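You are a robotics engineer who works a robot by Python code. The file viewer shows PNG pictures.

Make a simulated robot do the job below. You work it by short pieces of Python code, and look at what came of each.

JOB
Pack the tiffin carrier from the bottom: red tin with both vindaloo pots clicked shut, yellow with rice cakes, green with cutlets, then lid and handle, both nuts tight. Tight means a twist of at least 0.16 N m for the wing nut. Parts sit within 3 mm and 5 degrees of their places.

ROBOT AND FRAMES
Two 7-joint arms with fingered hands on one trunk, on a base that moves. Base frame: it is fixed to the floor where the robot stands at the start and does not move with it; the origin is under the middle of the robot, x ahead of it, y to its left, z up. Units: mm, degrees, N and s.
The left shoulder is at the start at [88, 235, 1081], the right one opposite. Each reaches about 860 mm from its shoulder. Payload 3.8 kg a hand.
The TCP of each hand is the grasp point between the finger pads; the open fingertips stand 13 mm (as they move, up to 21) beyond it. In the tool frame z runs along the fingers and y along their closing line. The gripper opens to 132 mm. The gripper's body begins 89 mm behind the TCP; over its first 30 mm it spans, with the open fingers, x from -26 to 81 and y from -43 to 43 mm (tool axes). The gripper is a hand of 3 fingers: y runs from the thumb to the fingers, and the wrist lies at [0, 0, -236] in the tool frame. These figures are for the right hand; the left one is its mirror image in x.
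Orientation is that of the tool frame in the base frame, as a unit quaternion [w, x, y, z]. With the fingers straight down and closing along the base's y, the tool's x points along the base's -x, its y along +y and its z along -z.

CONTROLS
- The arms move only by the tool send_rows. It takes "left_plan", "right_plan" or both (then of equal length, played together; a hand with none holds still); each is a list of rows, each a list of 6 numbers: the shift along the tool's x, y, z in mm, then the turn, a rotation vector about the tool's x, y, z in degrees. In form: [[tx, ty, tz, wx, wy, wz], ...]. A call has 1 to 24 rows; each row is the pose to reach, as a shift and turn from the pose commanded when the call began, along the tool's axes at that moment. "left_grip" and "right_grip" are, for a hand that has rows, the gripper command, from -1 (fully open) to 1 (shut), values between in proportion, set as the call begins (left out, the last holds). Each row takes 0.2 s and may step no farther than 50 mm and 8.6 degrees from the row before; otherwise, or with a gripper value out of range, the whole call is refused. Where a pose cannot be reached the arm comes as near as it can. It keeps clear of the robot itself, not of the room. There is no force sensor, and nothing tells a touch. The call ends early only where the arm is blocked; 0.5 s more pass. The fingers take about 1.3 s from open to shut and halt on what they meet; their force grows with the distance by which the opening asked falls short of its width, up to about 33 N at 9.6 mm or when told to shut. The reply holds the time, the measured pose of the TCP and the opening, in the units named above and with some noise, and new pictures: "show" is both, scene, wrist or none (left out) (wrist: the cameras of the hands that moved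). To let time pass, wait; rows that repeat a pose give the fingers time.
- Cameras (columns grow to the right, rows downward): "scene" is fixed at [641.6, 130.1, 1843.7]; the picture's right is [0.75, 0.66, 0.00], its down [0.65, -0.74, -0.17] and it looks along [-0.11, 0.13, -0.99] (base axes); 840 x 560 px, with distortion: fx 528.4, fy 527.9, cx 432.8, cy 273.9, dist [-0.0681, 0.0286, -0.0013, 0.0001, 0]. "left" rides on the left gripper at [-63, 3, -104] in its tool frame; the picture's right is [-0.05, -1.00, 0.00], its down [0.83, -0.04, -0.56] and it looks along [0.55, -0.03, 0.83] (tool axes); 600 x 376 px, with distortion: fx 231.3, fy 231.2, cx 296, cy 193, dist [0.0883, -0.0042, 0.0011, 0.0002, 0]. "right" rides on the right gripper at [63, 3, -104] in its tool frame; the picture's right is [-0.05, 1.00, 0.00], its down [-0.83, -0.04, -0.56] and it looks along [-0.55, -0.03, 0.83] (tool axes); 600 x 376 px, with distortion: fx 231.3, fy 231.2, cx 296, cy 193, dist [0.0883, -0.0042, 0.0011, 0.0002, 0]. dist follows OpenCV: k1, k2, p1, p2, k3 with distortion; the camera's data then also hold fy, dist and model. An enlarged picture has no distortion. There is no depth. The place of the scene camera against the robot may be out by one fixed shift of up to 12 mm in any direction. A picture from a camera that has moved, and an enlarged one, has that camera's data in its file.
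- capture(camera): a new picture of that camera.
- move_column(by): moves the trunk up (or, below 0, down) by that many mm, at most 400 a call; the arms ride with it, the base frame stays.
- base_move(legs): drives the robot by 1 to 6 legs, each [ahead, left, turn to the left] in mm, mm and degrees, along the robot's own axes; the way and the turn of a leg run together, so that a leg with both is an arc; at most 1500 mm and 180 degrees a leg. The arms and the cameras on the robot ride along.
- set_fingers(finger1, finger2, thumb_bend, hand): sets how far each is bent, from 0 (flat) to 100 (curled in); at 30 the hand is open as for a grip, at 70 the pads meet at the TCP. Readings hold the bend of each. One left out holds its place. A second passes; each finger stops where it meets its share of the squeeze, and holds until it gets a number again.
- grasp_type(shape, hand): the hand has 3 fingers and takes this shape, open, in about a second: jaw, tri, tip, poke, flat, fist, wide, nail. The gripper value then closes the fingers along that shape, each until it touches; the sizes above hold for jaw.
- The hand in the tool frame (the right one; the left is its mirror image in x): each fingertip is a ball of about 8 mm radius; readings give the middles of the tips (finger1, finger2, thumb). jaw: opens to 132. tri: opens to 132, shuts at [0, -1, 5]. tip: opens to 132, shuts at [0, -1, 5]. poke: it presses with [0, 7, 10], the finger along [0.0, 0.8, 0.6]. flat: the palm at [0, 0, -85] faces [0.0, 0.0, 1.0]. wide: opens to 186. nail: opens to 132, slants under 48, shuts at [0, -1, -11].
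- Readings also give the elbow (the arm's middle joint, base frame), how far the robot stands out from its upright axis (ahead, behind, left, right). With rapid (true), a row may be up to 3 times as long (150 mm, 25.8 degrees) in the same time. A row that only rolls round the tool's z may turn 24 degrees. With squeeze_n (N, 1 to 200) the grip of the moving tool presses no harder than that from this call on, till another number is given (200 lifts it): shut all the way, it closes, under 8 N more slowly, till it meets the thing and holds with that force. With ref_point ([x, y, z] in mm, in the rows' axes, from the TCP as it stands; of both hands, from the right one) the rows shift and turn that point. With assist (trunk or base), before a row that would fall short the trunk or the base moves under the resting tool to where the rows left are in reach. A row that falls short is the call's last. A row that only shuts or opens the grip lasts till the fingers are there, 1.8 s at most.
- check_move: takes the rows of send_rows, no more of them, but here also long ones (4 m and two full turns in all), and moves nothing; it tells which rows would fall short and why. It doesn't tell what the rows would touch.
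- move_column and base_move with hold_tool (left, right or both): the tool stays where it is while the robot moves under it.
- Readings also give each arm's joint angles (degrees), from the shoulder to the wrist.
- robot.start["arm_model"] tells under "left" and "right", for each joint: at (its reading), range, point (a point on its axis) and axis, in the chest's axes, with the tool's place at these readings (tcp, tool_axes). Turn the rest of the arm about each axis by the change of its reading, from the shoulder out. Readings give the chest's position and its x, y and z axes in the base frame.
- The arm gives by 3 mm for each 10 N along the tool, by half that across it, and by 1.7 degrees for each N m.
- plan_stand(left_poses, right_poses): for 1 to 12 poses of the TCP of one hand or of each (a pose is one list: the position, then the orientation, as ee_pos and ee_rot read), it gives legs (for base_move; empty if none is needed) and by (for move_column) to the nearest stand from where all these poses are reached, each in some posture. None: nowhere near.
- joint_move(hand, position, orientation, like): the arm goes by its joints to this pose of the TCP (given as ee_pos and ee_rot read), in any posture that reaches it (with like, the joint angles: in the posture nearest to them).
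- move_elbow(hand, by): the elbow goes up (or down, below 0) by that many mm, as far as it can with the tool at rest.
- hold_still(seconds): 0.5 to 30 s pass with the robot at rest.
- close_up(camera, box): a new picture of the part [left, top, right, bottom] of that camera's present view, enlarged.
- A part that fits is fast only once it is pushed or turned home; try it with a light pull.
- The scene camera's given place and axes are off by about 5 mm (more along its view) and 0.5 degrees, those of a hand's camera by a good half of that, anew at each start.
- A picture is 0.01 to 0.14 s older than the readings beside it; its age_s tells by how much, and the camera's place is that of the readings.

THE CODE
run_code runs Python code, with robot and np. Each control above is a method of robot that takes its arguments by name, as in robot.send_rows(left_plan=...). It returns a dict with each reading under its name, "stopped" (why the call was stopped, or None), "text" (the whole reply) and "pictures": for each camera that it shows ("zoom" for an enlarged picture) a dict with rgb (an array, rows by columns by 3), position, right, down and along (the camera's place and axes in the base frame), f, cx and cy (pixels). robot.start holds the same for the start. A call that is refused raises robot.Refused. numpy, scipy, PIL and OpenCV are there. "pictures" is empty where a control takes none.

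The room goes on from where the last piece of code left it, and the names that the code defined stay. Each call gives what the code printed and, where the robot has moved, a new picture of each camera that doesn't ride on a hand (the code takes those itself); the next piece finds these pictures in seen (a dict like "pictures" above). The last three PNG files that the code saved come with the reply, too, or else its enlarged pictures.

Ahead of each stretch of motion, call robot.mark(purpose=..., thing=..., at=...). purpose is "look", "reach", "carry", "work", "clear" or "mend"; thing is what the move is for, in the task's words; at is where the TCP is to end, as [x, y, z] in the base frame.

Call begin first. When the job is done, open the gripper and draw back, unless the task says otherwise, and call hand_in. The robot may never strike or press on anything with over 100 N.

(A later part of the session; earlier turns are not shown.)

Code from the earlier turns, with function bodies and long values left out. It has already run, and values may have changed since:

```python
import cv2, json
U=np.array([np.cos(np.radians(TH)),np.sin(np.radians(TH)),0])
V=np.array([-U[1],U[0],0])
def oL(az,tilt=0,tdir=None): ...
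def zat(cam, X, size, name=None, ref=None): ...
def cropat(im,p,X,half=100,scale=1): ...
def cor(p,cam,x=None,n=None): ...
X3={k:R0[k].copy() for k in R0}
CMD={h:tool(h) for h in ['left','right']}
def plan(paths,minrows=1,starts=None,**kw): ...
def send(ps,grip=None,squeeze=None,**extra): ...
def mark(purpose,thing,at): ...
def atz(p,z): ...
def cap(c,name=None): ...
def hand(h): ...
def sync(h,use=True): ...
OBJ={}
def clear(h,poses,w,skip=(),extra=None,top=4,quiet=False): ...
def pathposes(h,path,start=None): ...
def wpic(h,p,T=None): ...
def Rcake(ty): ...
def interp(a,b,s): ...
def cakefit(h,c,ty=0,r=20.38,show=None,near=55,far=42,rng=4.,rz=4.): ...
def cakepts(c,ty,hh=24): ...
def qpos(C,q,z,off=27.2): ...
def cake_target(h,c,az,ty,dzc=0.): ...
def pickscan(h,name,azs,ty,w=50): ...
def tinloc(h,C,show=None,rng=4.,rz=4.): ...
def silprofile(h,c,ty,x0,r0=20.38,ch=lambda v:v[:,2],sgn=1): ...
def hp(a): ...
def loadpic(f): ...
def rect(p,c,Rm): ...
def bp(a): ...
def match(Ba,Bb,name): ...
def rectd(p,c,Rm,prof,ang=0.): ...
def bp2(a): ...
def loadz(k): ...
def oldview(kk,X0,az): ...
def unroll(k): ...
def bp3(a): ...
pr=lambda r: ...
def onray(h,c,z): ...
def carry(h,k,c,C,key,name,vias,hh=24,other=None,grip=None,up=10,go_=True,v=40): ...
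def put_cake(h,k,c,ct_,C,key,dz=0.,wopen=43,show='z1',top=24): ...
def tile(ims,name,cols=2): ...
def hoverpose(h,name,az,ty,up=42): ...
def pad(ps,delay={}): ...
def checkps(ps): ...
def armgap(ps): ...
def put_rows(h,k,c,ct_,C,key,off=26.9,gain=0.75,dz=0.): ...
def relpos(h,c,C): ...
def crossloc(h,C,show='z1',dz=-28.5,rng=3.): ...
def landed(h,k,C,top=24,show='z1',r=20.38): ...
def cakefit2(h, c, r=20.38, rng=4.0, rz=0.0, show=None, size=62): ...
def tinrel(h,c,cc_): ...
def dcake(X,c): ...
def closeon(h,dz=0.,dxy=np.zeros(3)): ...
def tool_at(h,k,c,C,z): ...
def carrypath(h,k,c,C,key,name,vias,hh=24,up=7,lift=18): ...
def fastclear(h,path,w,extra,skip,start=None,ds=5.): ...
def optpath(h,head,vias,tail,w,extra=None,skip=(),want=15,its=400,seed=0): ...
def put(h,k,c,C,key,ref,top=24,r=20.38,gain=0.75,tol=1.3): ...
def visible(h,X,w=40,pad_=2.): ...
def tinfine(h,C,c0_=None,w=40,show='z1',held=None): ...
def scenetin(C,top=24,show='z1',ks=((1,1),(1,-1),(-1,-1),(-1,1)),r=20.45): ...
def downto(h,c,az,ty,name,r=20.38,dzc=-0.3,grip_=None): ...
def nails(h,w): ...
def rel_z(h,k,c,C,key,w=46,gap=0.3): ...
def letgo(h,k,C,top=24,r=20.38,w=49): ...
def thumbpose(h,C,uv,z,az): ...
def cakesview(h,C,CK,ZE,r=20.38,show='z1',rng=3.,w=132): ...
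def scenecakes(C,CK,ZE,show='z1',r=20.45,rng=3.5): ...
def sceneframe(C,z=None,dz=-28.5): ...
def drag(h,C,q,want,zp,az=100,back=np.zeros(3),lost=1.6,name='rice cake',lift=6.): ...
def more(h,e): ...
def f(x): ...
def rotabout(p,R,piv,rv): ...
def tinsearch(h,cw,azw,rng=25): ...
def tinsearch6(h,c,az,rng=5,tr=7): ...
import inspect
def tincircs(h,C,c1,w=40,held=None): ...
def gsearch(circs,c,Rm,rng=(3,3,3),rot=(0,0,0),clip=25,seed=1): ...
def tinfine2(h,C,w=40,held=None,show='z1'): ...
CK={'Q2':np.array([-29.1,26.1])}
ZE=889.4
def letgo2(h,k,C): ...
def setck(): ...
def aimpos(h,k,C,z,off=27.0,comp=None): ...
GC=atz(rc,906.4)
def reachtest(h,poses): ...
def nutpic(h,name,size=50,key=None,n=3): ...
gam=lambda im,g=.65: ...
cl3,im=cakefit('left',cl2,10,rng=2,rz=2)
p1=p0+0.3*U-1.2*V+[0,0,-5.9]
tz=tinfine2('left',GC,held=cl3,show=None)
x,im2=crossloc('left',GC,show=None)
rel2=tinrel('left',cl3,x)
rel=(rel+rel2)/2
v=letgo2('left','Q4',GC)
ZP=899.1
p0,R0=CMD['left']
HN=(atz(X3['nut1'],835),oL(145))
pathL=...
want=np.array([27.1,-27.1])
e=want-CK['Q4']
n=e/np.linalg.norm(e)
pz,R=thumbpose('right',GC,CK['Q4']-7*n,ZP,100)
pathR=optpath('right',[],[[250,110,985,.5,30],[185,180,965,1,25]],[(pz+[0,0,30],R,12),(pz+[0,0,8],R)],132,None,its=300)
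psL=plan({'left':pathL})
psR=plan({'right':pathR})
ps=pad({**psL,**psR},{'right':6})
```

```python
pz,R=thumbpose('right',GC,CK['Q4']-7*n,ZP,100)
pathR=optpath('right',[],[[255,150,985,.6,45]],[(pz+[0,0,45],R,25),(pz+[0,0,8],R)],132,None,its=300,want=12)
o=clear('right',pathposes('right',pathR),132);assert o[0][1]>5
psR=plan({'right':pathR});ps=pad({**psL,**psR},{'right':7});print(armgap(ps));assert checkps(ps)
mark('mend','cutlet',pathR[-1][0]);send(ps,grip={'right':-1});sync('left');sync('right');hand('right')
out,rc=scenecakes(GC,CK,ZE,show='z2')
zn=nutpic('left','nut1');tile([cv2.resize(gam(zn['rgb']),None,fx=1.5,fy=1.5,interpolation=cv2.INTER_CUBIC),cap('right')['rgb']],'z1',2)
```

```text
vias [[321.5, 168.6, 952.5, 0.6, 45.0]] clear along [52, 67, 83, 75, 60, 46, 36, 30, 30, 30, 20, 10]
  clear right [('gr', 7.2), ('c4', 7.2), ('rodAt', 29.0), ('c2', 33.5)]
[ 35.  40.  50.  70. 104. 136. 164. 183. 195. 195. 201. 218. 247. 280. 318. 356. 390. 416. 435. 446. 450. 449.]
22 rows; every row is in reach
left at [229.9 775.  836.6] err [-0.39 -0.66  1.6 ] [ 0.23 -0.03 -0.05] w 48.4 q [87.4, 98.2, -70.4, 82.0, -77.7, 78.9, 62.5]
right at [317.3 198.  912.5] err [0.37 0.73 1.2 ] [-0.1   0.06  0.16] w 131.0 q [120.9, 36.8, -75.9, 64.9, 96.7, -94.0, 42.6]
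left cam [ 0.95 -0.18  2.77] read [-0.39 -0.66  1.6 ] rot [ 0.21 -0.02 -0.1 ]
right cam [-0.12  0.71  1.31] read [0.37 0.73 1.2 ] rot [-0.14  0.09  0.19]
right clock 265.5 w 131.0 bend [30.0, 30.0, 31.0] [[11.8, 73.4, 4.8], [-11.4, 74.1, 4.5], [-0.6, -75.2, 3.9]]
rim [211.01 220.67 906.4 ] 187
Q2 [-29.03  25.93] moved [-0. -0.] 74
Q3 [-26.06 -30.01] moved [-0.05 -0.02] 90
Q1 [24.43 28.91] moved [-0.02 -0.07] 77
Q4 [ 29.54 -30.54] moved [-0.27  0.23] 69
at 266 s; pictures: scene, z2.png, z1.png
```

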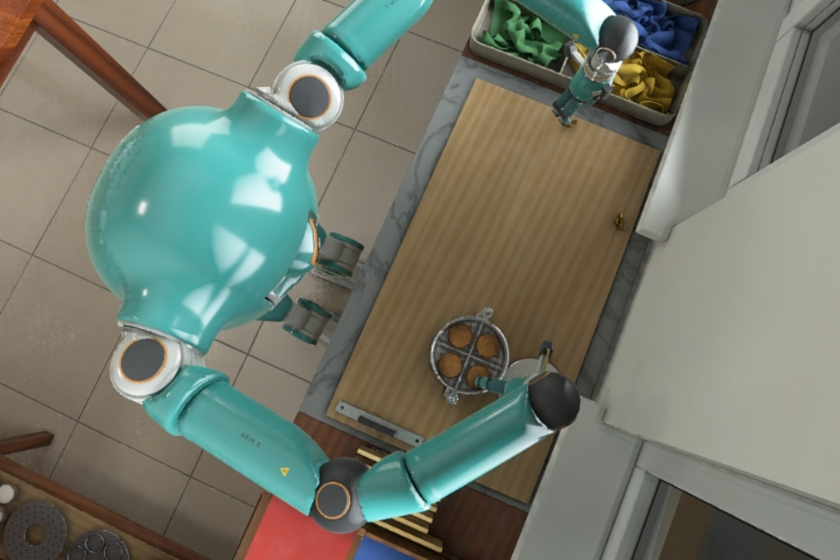

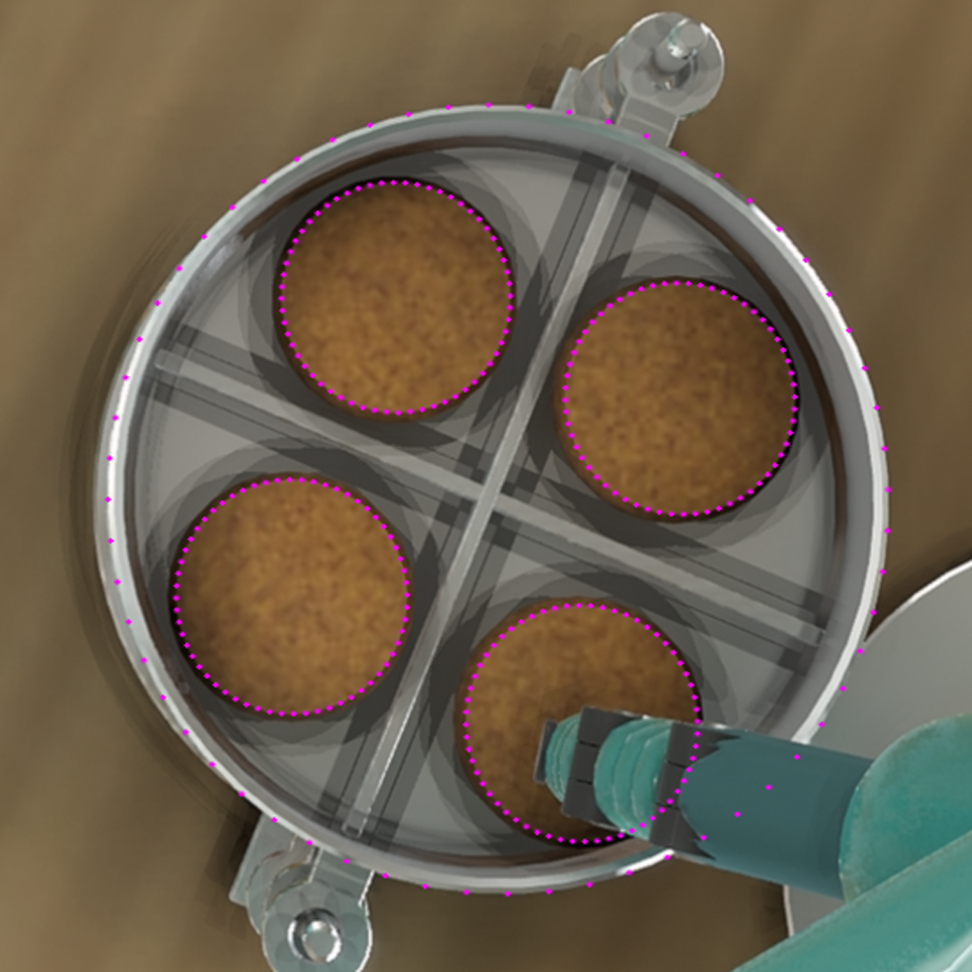

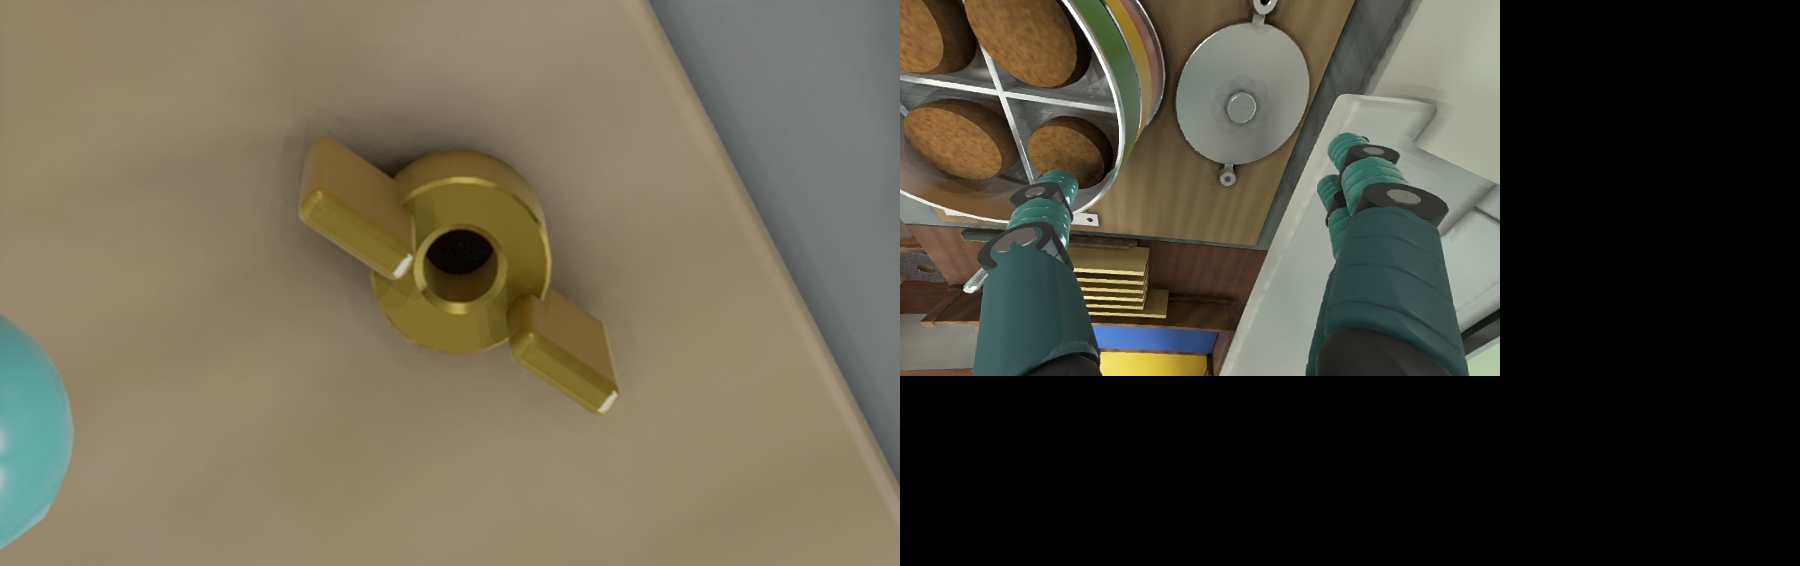

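```python
CK.update(out);GC=atz(rc,906.4);OBJ['gr']=(GC,68,864,906.4,65.3);setck()
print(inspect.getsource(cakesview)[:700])
o1=cakesview('right',GC,CK,ZE,show=None)
drag('right',GC,'Q4',(27.1,-27.1),ZP,name='cutlet')
out,rc=scenecakes(GC,CK,ZE,show='z2',rng=4.5)
```

```text
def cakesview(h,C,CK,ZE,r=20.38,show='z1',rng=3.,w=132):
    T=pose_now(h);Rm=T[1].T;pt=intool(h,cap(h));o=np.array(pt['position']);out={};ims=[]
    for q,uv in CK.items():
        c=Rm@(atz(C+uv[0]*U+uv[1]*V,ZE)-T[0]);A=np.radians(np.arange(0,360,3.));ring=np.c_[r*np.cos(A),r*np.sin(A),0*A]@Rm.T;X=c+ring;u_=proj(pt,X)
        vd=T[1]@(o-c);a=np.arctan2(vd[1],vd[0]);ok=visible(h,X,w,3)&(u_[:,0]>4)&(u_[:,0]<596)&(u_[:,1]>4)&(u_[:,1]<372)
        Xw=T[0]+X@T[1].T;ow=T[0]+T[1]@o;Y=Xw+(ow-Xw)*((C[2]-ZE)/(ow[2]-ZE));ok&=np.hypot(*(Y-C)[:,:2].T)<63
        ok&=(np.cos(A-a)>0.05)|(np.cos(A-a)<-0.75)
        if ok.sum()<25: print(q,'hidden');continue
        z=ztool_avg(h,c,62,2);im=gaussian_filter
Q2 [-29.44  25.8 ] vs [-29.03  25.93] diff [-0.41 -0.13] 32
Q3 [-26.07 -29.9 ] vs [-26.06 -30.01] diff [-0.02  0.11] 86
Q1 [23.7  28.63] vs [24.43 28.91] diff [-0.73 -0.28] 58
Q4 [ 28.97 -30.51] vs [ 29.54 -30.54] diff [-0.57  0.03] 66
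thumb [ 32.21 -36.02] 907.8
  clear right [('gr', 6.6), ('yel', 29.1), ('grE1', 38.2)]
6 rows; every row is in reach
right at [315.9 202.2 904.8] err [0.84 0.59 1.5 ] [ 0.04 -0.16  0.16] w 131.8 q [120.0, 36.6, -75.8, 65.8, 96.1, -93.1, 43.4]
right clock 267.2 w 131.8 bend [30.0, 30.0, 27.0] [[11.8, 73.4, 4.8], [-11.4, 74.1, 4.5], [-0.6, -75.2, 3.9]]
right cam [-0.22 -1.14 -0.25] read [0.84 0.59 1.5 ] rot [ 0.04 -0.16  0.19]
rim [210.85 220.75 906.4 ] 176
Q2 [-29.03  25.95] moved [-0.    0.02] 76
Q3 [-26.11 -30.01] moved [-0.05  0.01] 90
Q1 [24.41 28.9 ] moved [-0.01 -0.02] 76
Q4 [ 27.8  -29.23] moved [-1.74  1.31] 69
at 267 s; pictures: scene, z2.png
```

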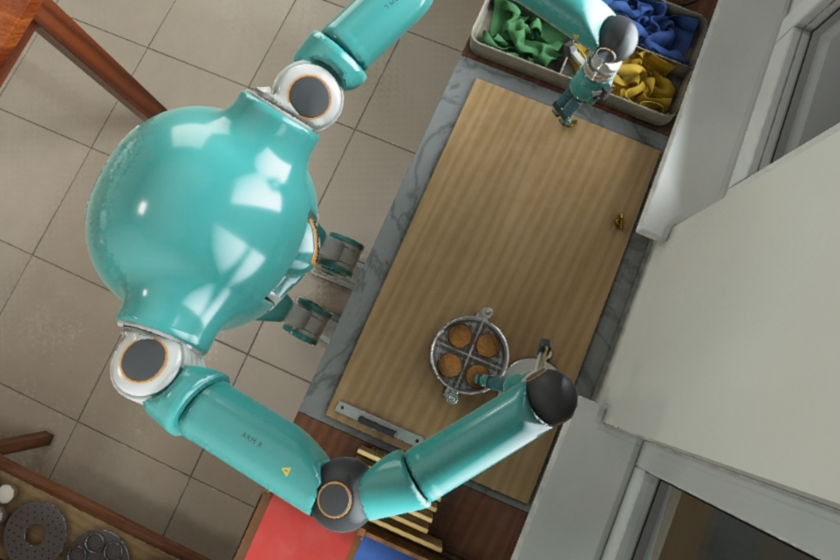

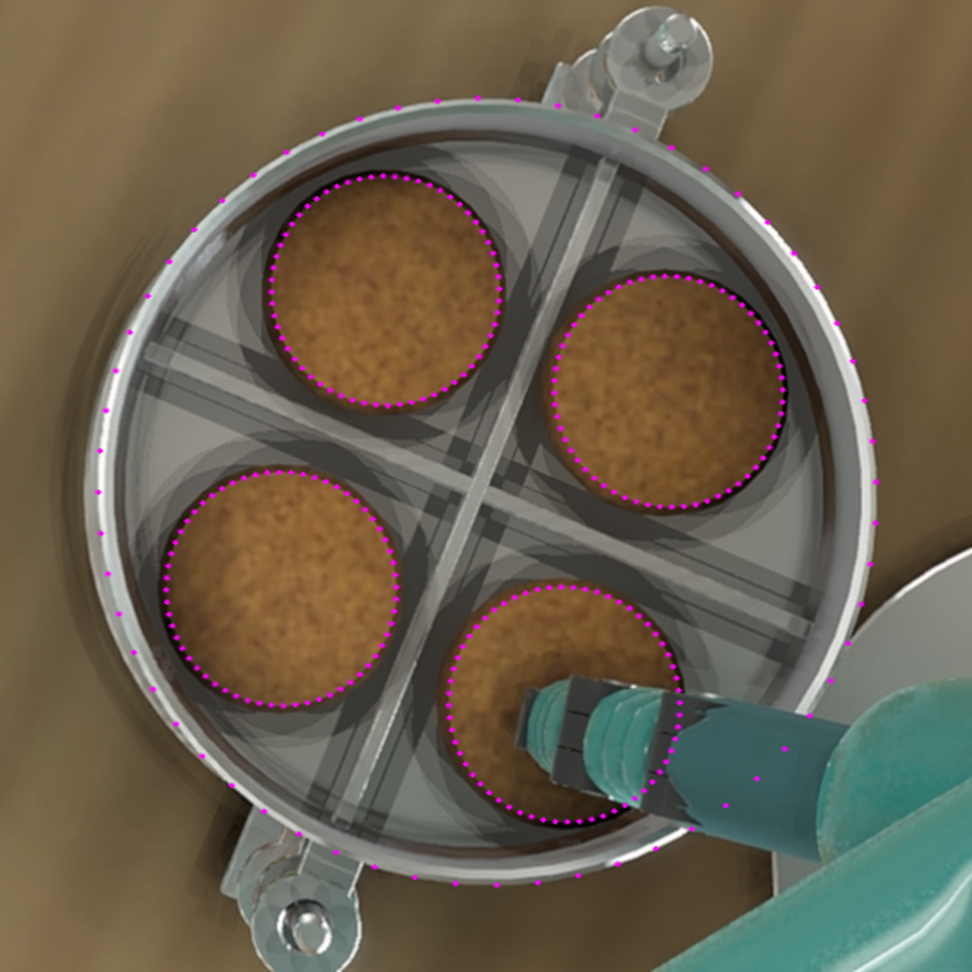

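```python
CK.update(out);GC=atz(rc,906.4);setck()
more('right',(-0.3,2.1))
out,rc=scenecakes(GC,CK,ZE,show=None,rng=4.5)
```

```text
right at [314.4 203.5 904. ] err [-0.  -0.6  0.7] [0.   0.   0.32] w 131.2 q [120.1, 36.2, -75.8, 65.5, 96.1, -93.1, 43.5]
right cam [-0.15 -0.63  0.27] read [-0.  -0.6  0.7] rot [ 0.03 -0.03  0.33]
rim [210.99 220.82 906.4 ] 187
Q2 [-29.05  25.93] moved [-0.02 -0.02] 79
Q3 [-26.04 -30.01] moved [0.07 0.  ] 90
Q1 [24.41 28.92] moved [-0.    0.02] 71
Q4 [ 26.77 -27.64] moved [-1.03  1.58] 71
at 268 s; pictures: scene, 1948_zoom.png, 1950_zoom.png, 1952_zoom.png
```

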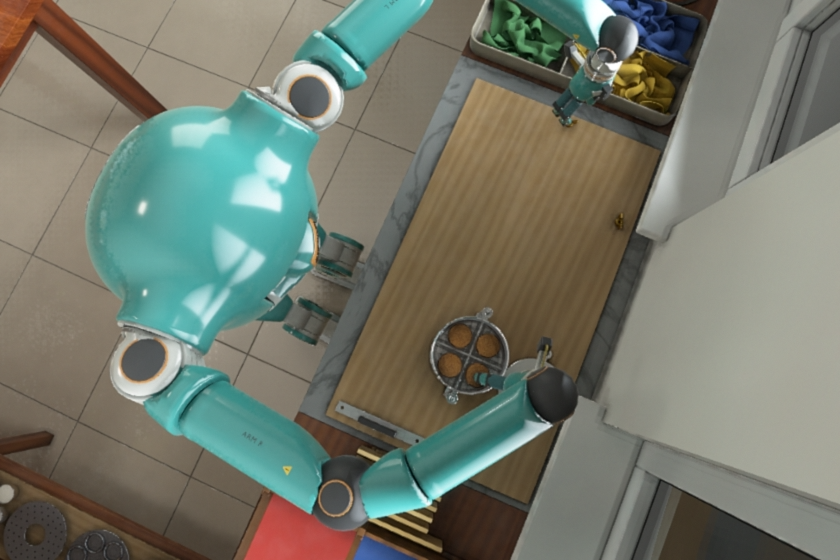

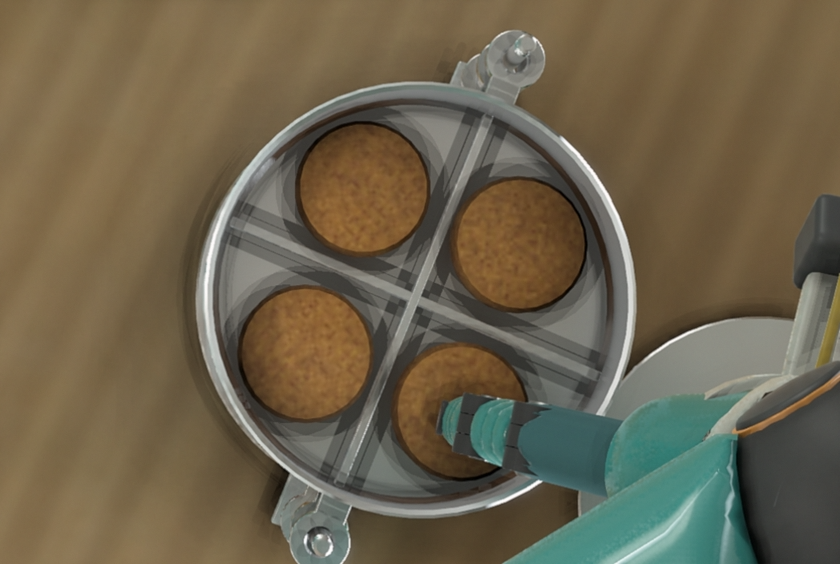

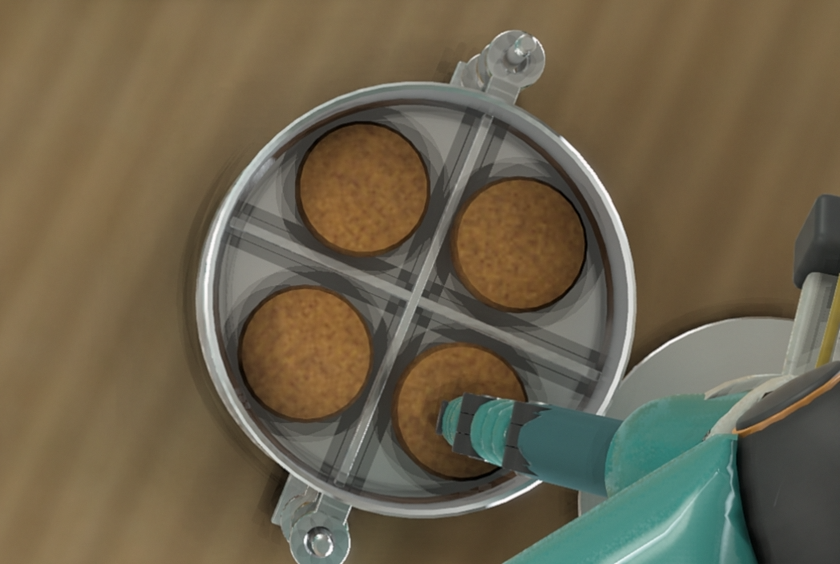

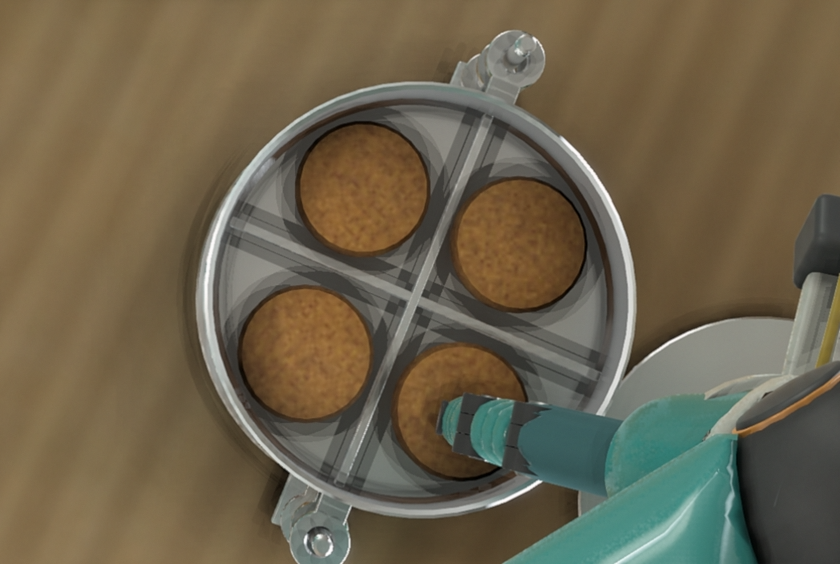

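```python
CK.update(out);GC=atz(rc,906.4);setck()
drag('right',GC,'Q3',(-26.2,-27.1),ZP,name='cutlet',lost=2.5)
out,rc=scenecakes(GC,CK,ZE,show='z2',rng=4.5)
```

```text
clear right [('gr', 12.2), ('grE1', 28.0), ('yel', 31.0)]
11 rows; every row is in reach
right at [258.1 200.5 904.1] err [-0.14 -1.64  0.8 ] [ 0.14 -0.22  0.16] w 131.9 q [119.6, 43.4, -75.4, 84.3, 97.6, -92.1, 55.2]
right clock 270.7 w 131.9 bend [30.0, 30.0, 28.0] [[11.8, 73.4, 4.8], [-11.4, 74.1, 4.5], [-0.5, -75.7, 3.8]]
right cam [-0.9  -1.67  1.26] read [-0.14 -1.64  0.8 ] rot [ 0.13 -0.2   0.23]
rim [210.88 220.82 906.4 ] 119
Q2 [-29.01  25.99] moved [0.03 0.07] 78
Q3 [-26.16 -29.65] moved [-0.12  0.36] 73
Q1 [24.48 28.9 ] moved [ 0.06 -0.02] 69
Q4 [ 24.01 -24.7 ] moved [-2.77  2.94] 29
at 271 s; pictures: scene, z2.png
```

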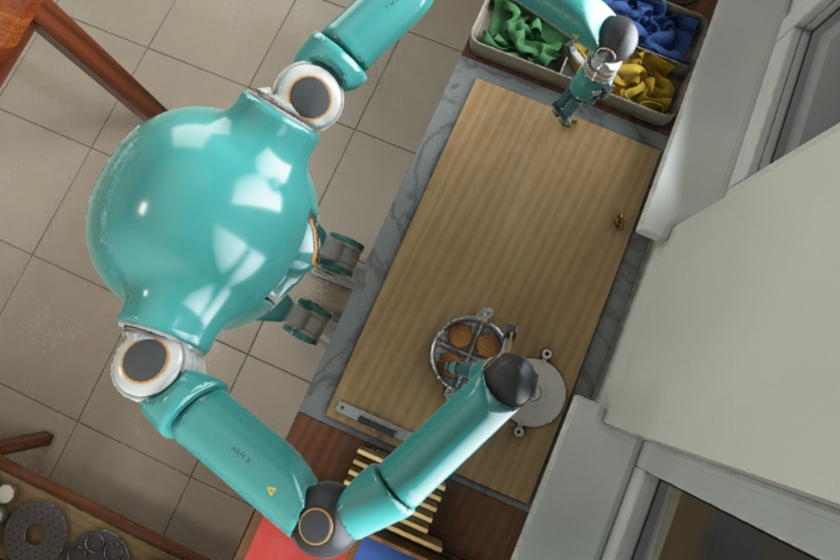

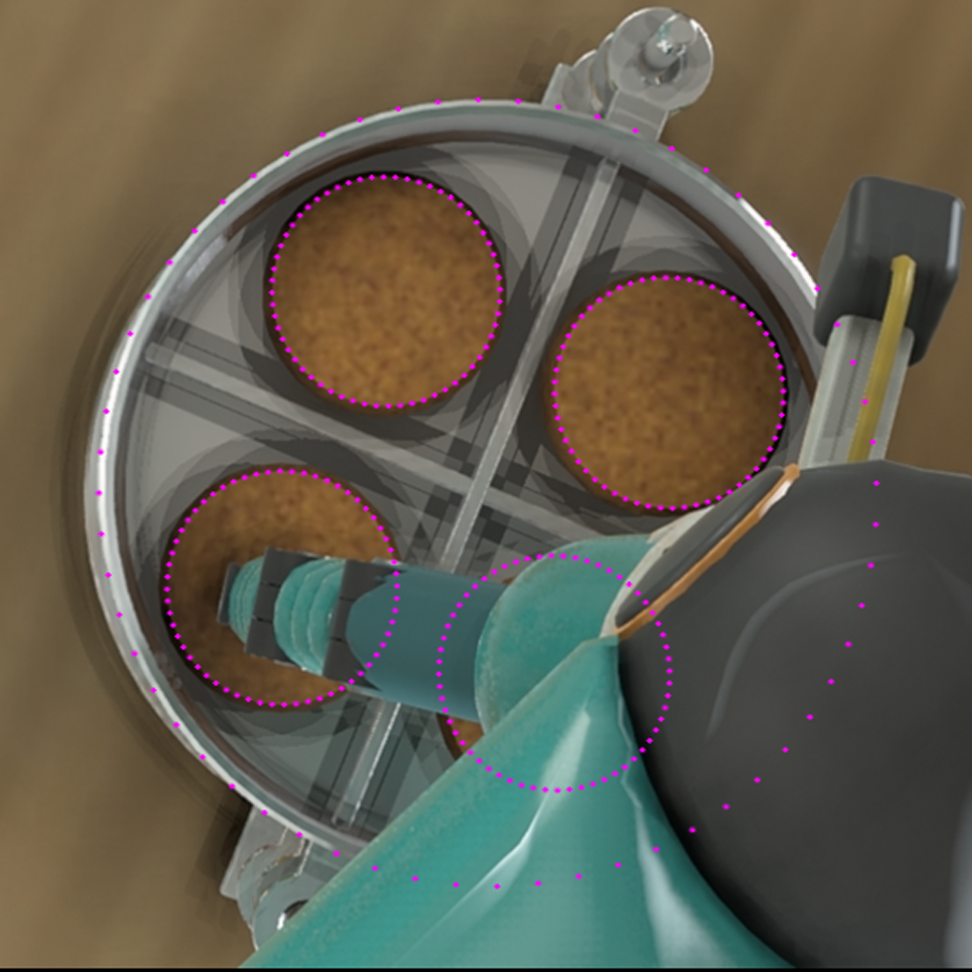

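```python
CK['Q3']=out['Q3'];setck()
more('right',(-0.2,2.7))
out,rc=scenecakes(GC,{'Q3':CK['Q3']},ZE,show='z2',rng=4.5)
```

```text
right at [259.5 203.8 904.3] err [ 1.21 -0.54  1.  ] [ 0.04 -0.16  0.32] w 131.7 q [119.6, 42.8, -75.4, 83.7, 97.5, -92.2, 55.1]
right cam [ 1.63 -1.43  1.6 ] read [ 1.21 -0.54  1.  ] rot [ 0.05 -0.13  0.26]
rim [210.93 220.9  906.4 ] 127
Q3 [-26.06 -29.52] moved [0.1  0.13] 74
at 271 s; pictures: scene, z2.png
```

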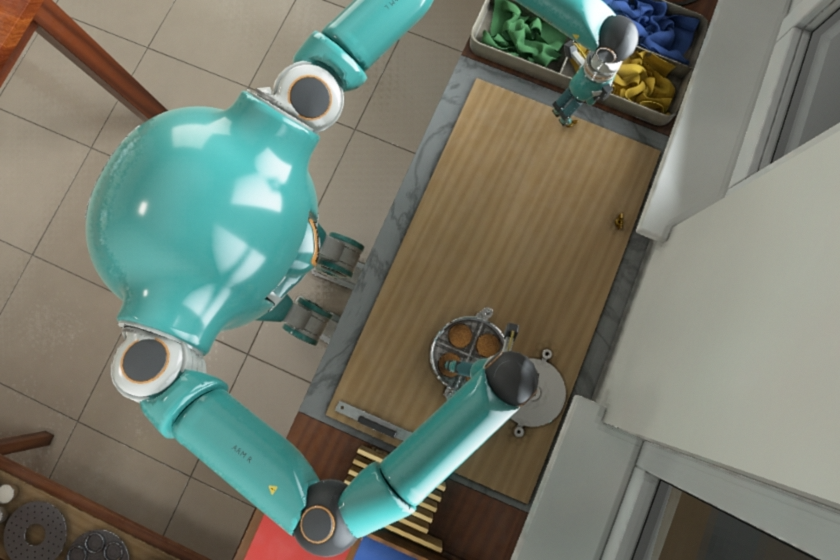

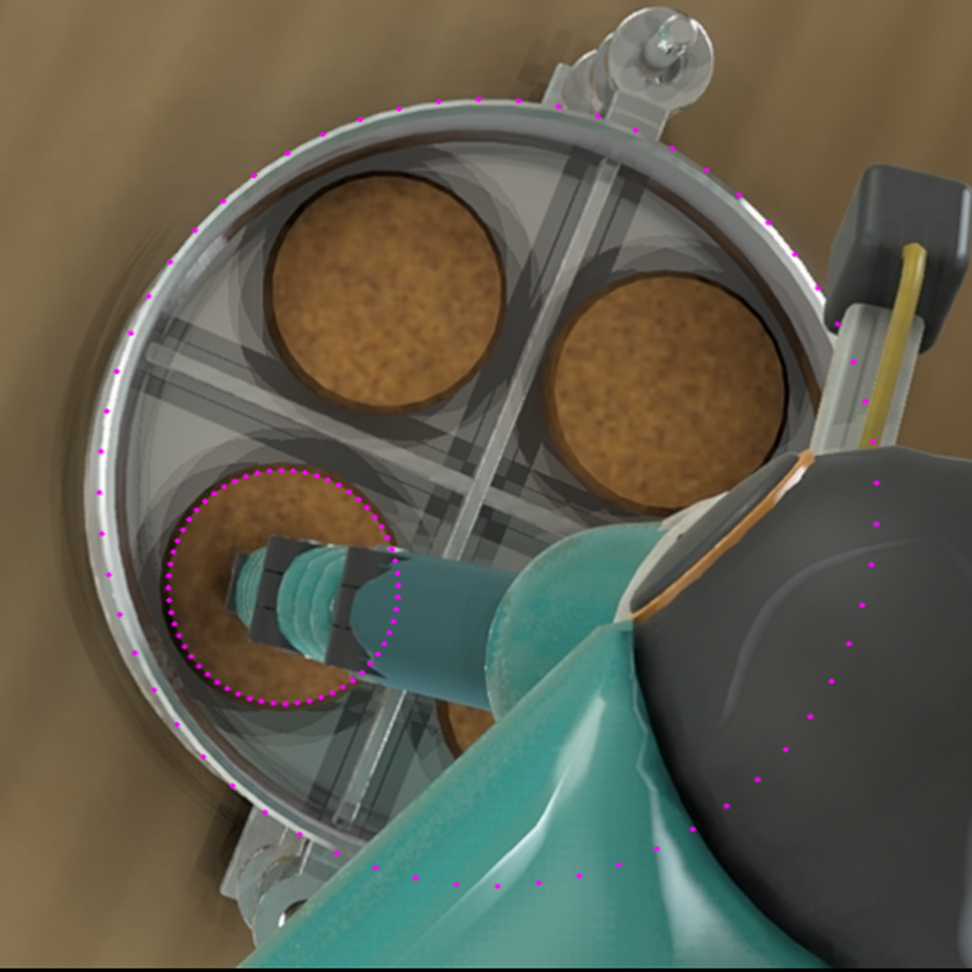

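```python
CK['Q3']=out['Q3'];setck()
p0,R0=CMD['right'];d=-0.3*U+3.0*V;dz=np.array([0,0,-1.0])
send({'right':[(p0+dz,R0),(p0+dz+d*.5,R0),(p0+dz+d,R0)]});sync('right',False);hand('right')
out,rc=scenecakes(GC,{'Q3':CK['Q3']},ZE,show='z2',rng=4.5)
```

```text
right at [258.7 208.5 902.9] err [0.15 0.91 0.6 ] [-0.14  0.22  0.16] w 132.0 q [119.6, 42.2, -75.4, 83.1, 97.6, -92.3, 55.1]
right cam [0.56 0.34 1.64] read [0.15 0.91 0.6 ] rot [-0.1   0.14  0.24]
right clock 272.3 w 132.0 bend [30.0, 30.0, 30.0] [[11.8, 73.4, 4.8], [-11.4, 74.1, 4.5], [0.0, -76.4, 3.7]]
rim [210.85 220.98 906.4 ] 123
Q3 [-26.61 -27.52] moved [-0.55  2.  ] 74
at 272 s; pictures: scene, z2.png
```

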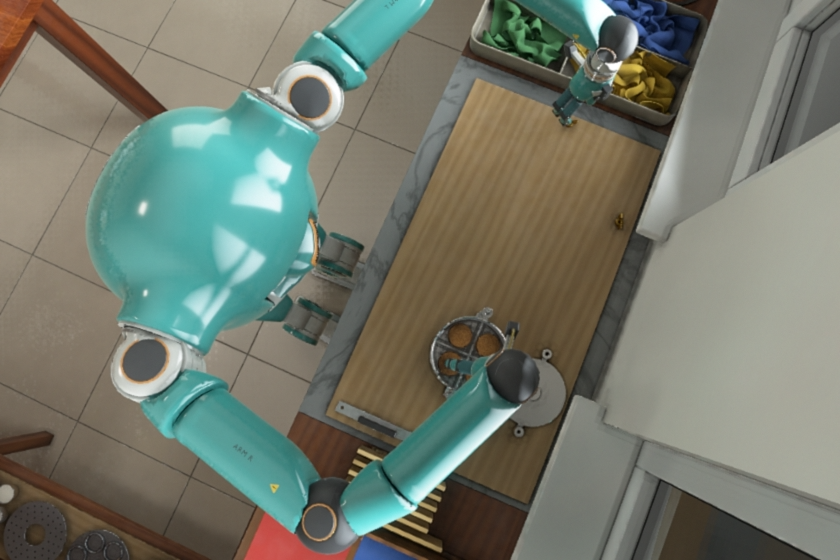

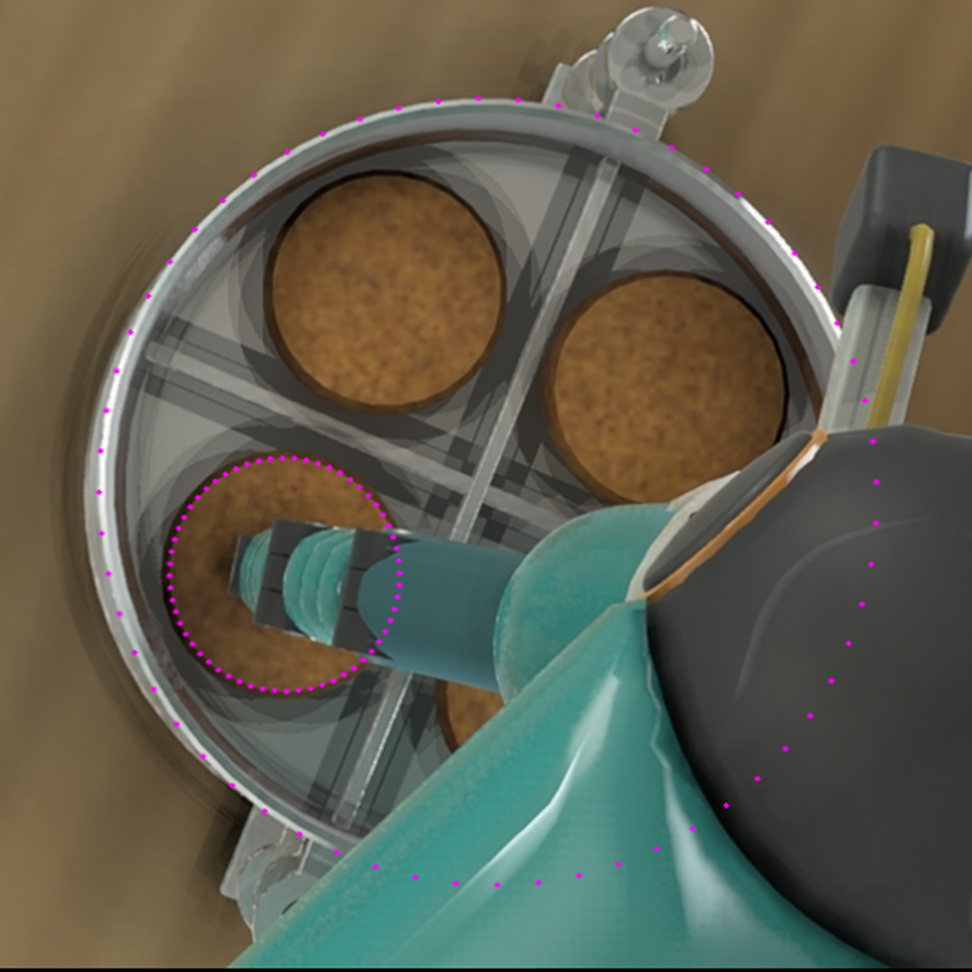

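```python
CK['Q3']=out['Q3'];setck()
drag('right',GC,'Q2',(-26.4,27.1),ZP-1.0,name='cutlet',lost=2.2,lift=7)
out,rc=scenecakes(GC,{'Q2':CK['Q2']},ZE,show='z2',rng=4.5)
```

```text
clear right [('gr', 14.9), ('yel', 33.7), ('grE1', 42.1)]
11 rows; every row is in reach
right at [253.9 256.7 902.8] err [ 0.65 -1.92  0.5 ] [0.   0.   0.16] w 131.4 q [120.6, 34.4, -75.6, 77.9, 96.9, -92.0, 57.8]
right clock 274.9 w 131.4 bend [30.0, 30.0, 30.0] [[11.8, 73.4, 4.8], [-11.4, 74.1, 4.5], [-0.1, -76.6, 3.2]]
right cam [ 0.56 -0.89  1.05] read [ 0.65 -1.92  0.5 ] rot [ 0.04 -0.04  0.16]
rim [210.99 220.88 906.4 ] 102
Q2 [-27.99  26.19] moved [1.06 0.26] 57
at 275 s; pictures: scene, z2.png
```

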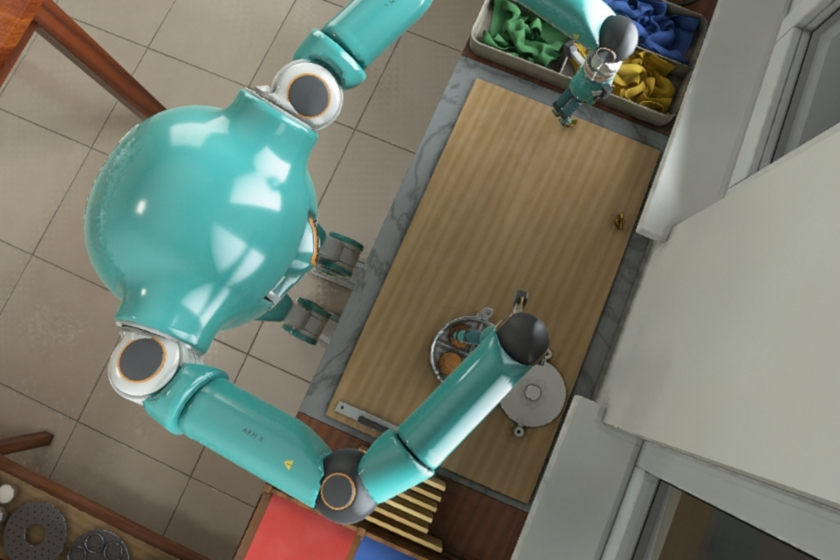

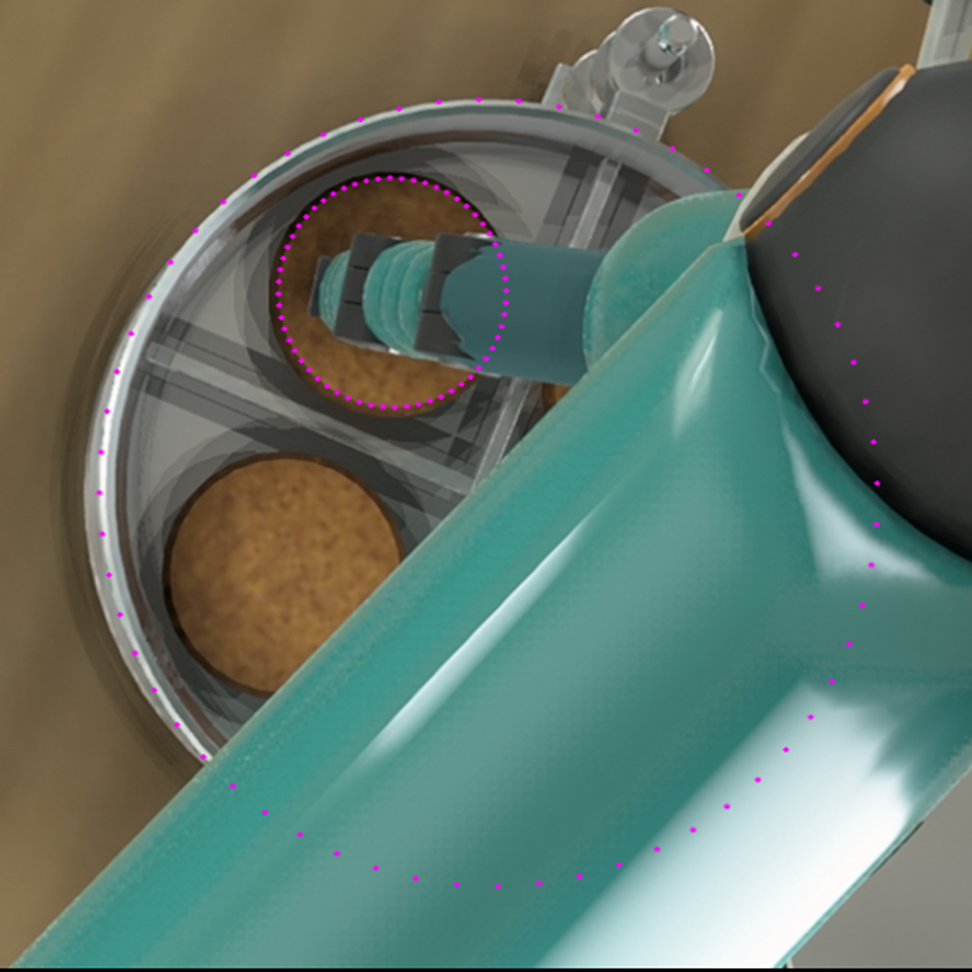

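```python
CK['Q2']=out['Q2'];setck()
drag('right',GC,'Q1',(27.5,27.1),ZP-0.9,name='cutlet',lost=3.0,lift=7)
out,rc=scenecakes(GC,{k:CK[k] for k in ('Q1','Q2','Q3')},ZE,show='z2',rng=4.5)
```

```text
clear right [('gr', 18.0), ('yel', 36.9), ('grE2', 37.0)]
11 rows; every row is in reach
right at [309.  260.8 902.5] err [ 0.91 -1.79  0.1 ] [ 0.    0.   -0.09] w 131.9 q [121.4, 27.1, -75.5, 58.2, 95.2, -93.2, 45.5]
right clock 277.5 w 131.9 bend [30.0, 30.0, 30.0] [[11.8, 73.4, 4.8], [-11.4, 74.1, 4.5], [0.0, -75.7, 4.8]]
right cam [-0.2  -1.81  0.27] read [ 0.91 -1.79  0.1 ] rot [ 0.05  0.03 -0.06]
rim [211.08 220.79 906.4 ] 130
Q1 [24.67 28.66] moved [ 0.26 -0.25] 61
Q2 [-28.05  26.2 ] moved [-0.06  0.02] 77
Q3 [-26.61 -27.55] moved [ 0.   -0.04] 90
at 278 s; pictures: scene, z2.png
```

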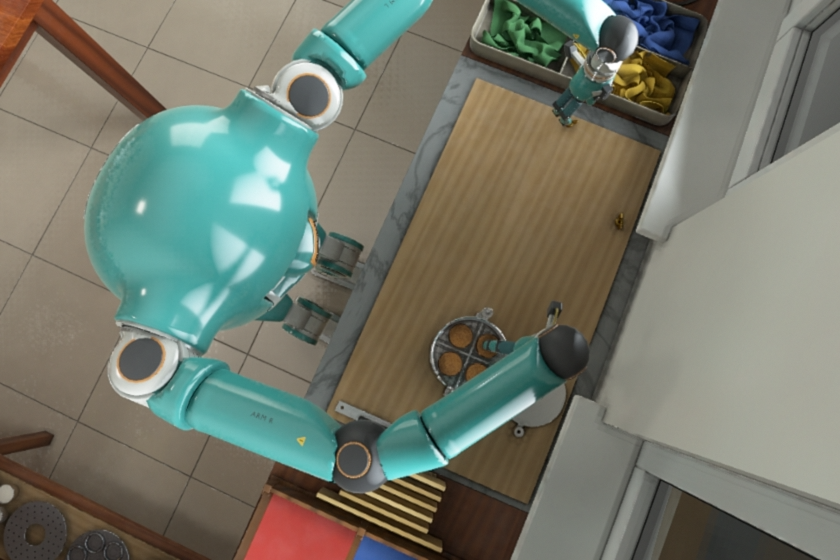

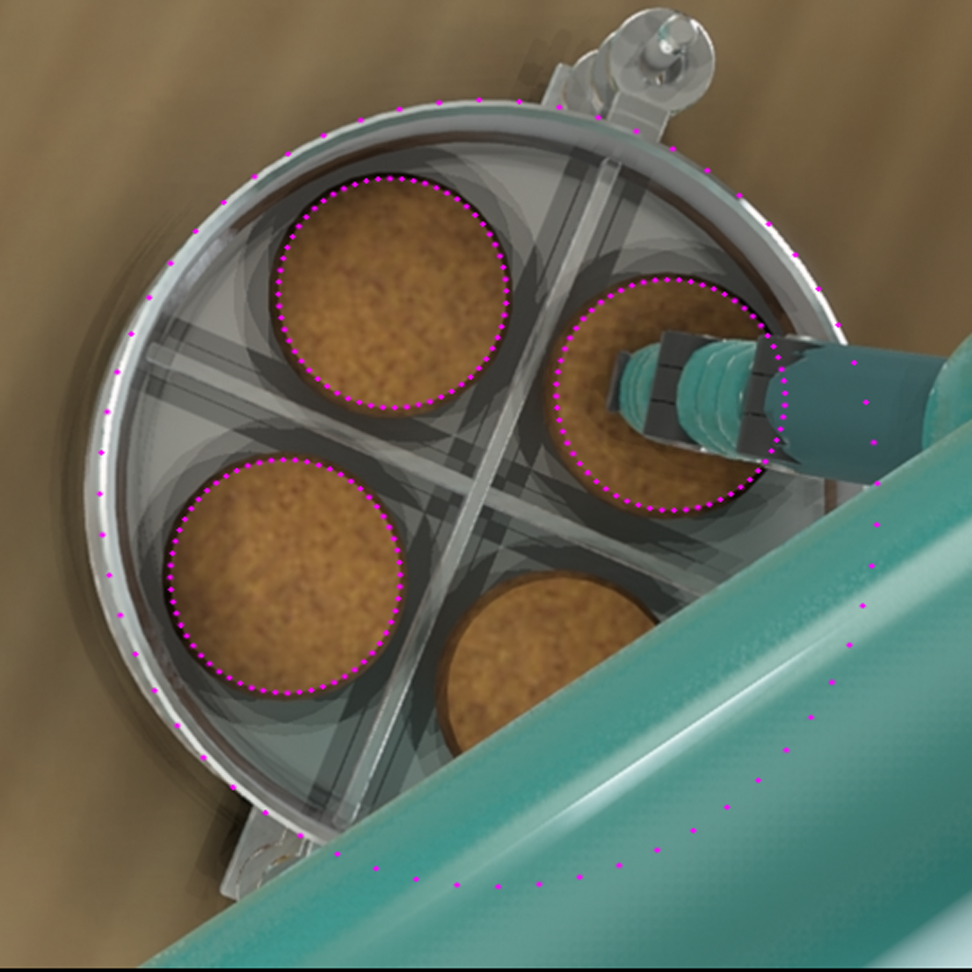

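```python
CK.update(out);setck()
p0,R0=CMD['right'];d=3.0*U-1.7*V;dz=np.array([0,0,-0.4])
send({'right':[(p0+dz+d*.25,R0),(p0+dz+d*.6,R0),(p0+dz+d,R0)]});sync('right',False);hand('right')
out,rc=scenecakes(GC,{k:CK[k] for k in ('Q1',)},ZE,show='z2',rng=4.5)
```

```text
right at [311.4 261.5 902.8] err [-0.47  0.27  0.8 ] [-0.04  0.16  0.16] w 131.6 q [121.5, 26.8, -75.5, 57.1, 95.2, -93.3, 44.7]
right cam [-0.86  0.53  0.42] read [-0.47  0.27  0.8 ] rot [-0.05  0.12  0.16]
right clock 278.6 w 131.6 bend [30.0, 30.0, 30.0] [[11.8, 73.4, 4.8], [-11.4, 74.1, 4.5], [0.0, -75.7, 4.8]]
rim [211.26 220.81 906.4 ] 130
Q1 [26.62 27.94] moved [ 1.95 -0.72] 63
at 279 s; pictures: scene, z2.png
```

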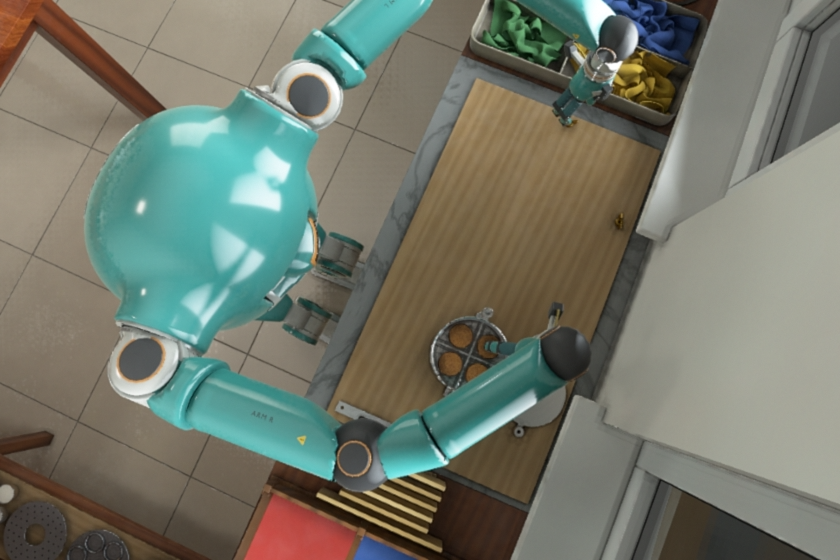

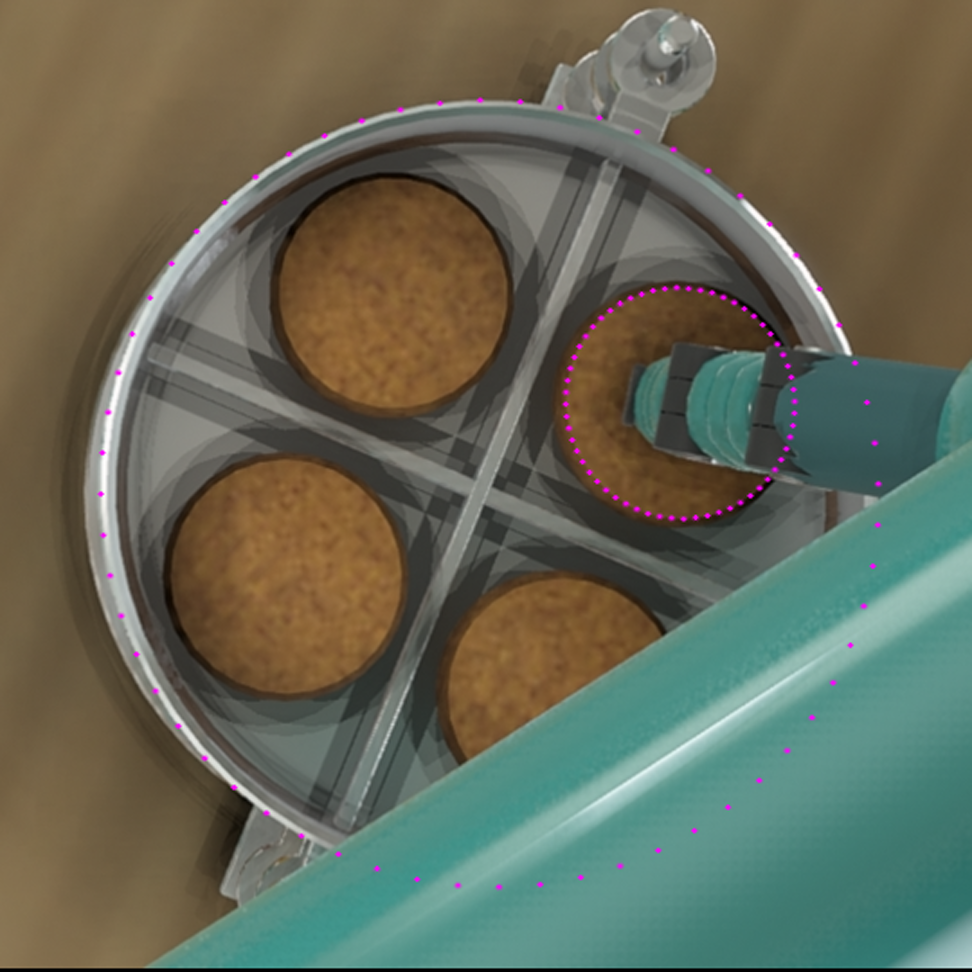

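```python
CK.update(out);GC=atz(rc,906.4);setck();OBJ['gr']=(GC,68,864,906.4,65.3)
def savg(X,size,n=4):
    zs=[cor(zat('scene',X,size),'scene') for i in range(n)];z=dict(zs[0]);z['rgb']=np.mean([q['rgb'] for q in zs],0).astype(np.uint8);return z
z=savg(X3['rodBt'],40)
imB=cv2.resize(cropat(z['rgb'],z,atz(X3['rodBt'],915),70),None,fx=6,fy=6,interpolation=cv2.INTER_CUBIC)
pr=cap('right');zA=wpic('right',zat('right',atz(X3['rodAt'],915),70,ref=wpic('right',pr)))
tile([imB,cv2.resize(zA['rgb'],None,fx=1.5,fy=1.5),pr['rgb']],'z1',2)
```

```text
at 279 s; pictures: z1.png
```

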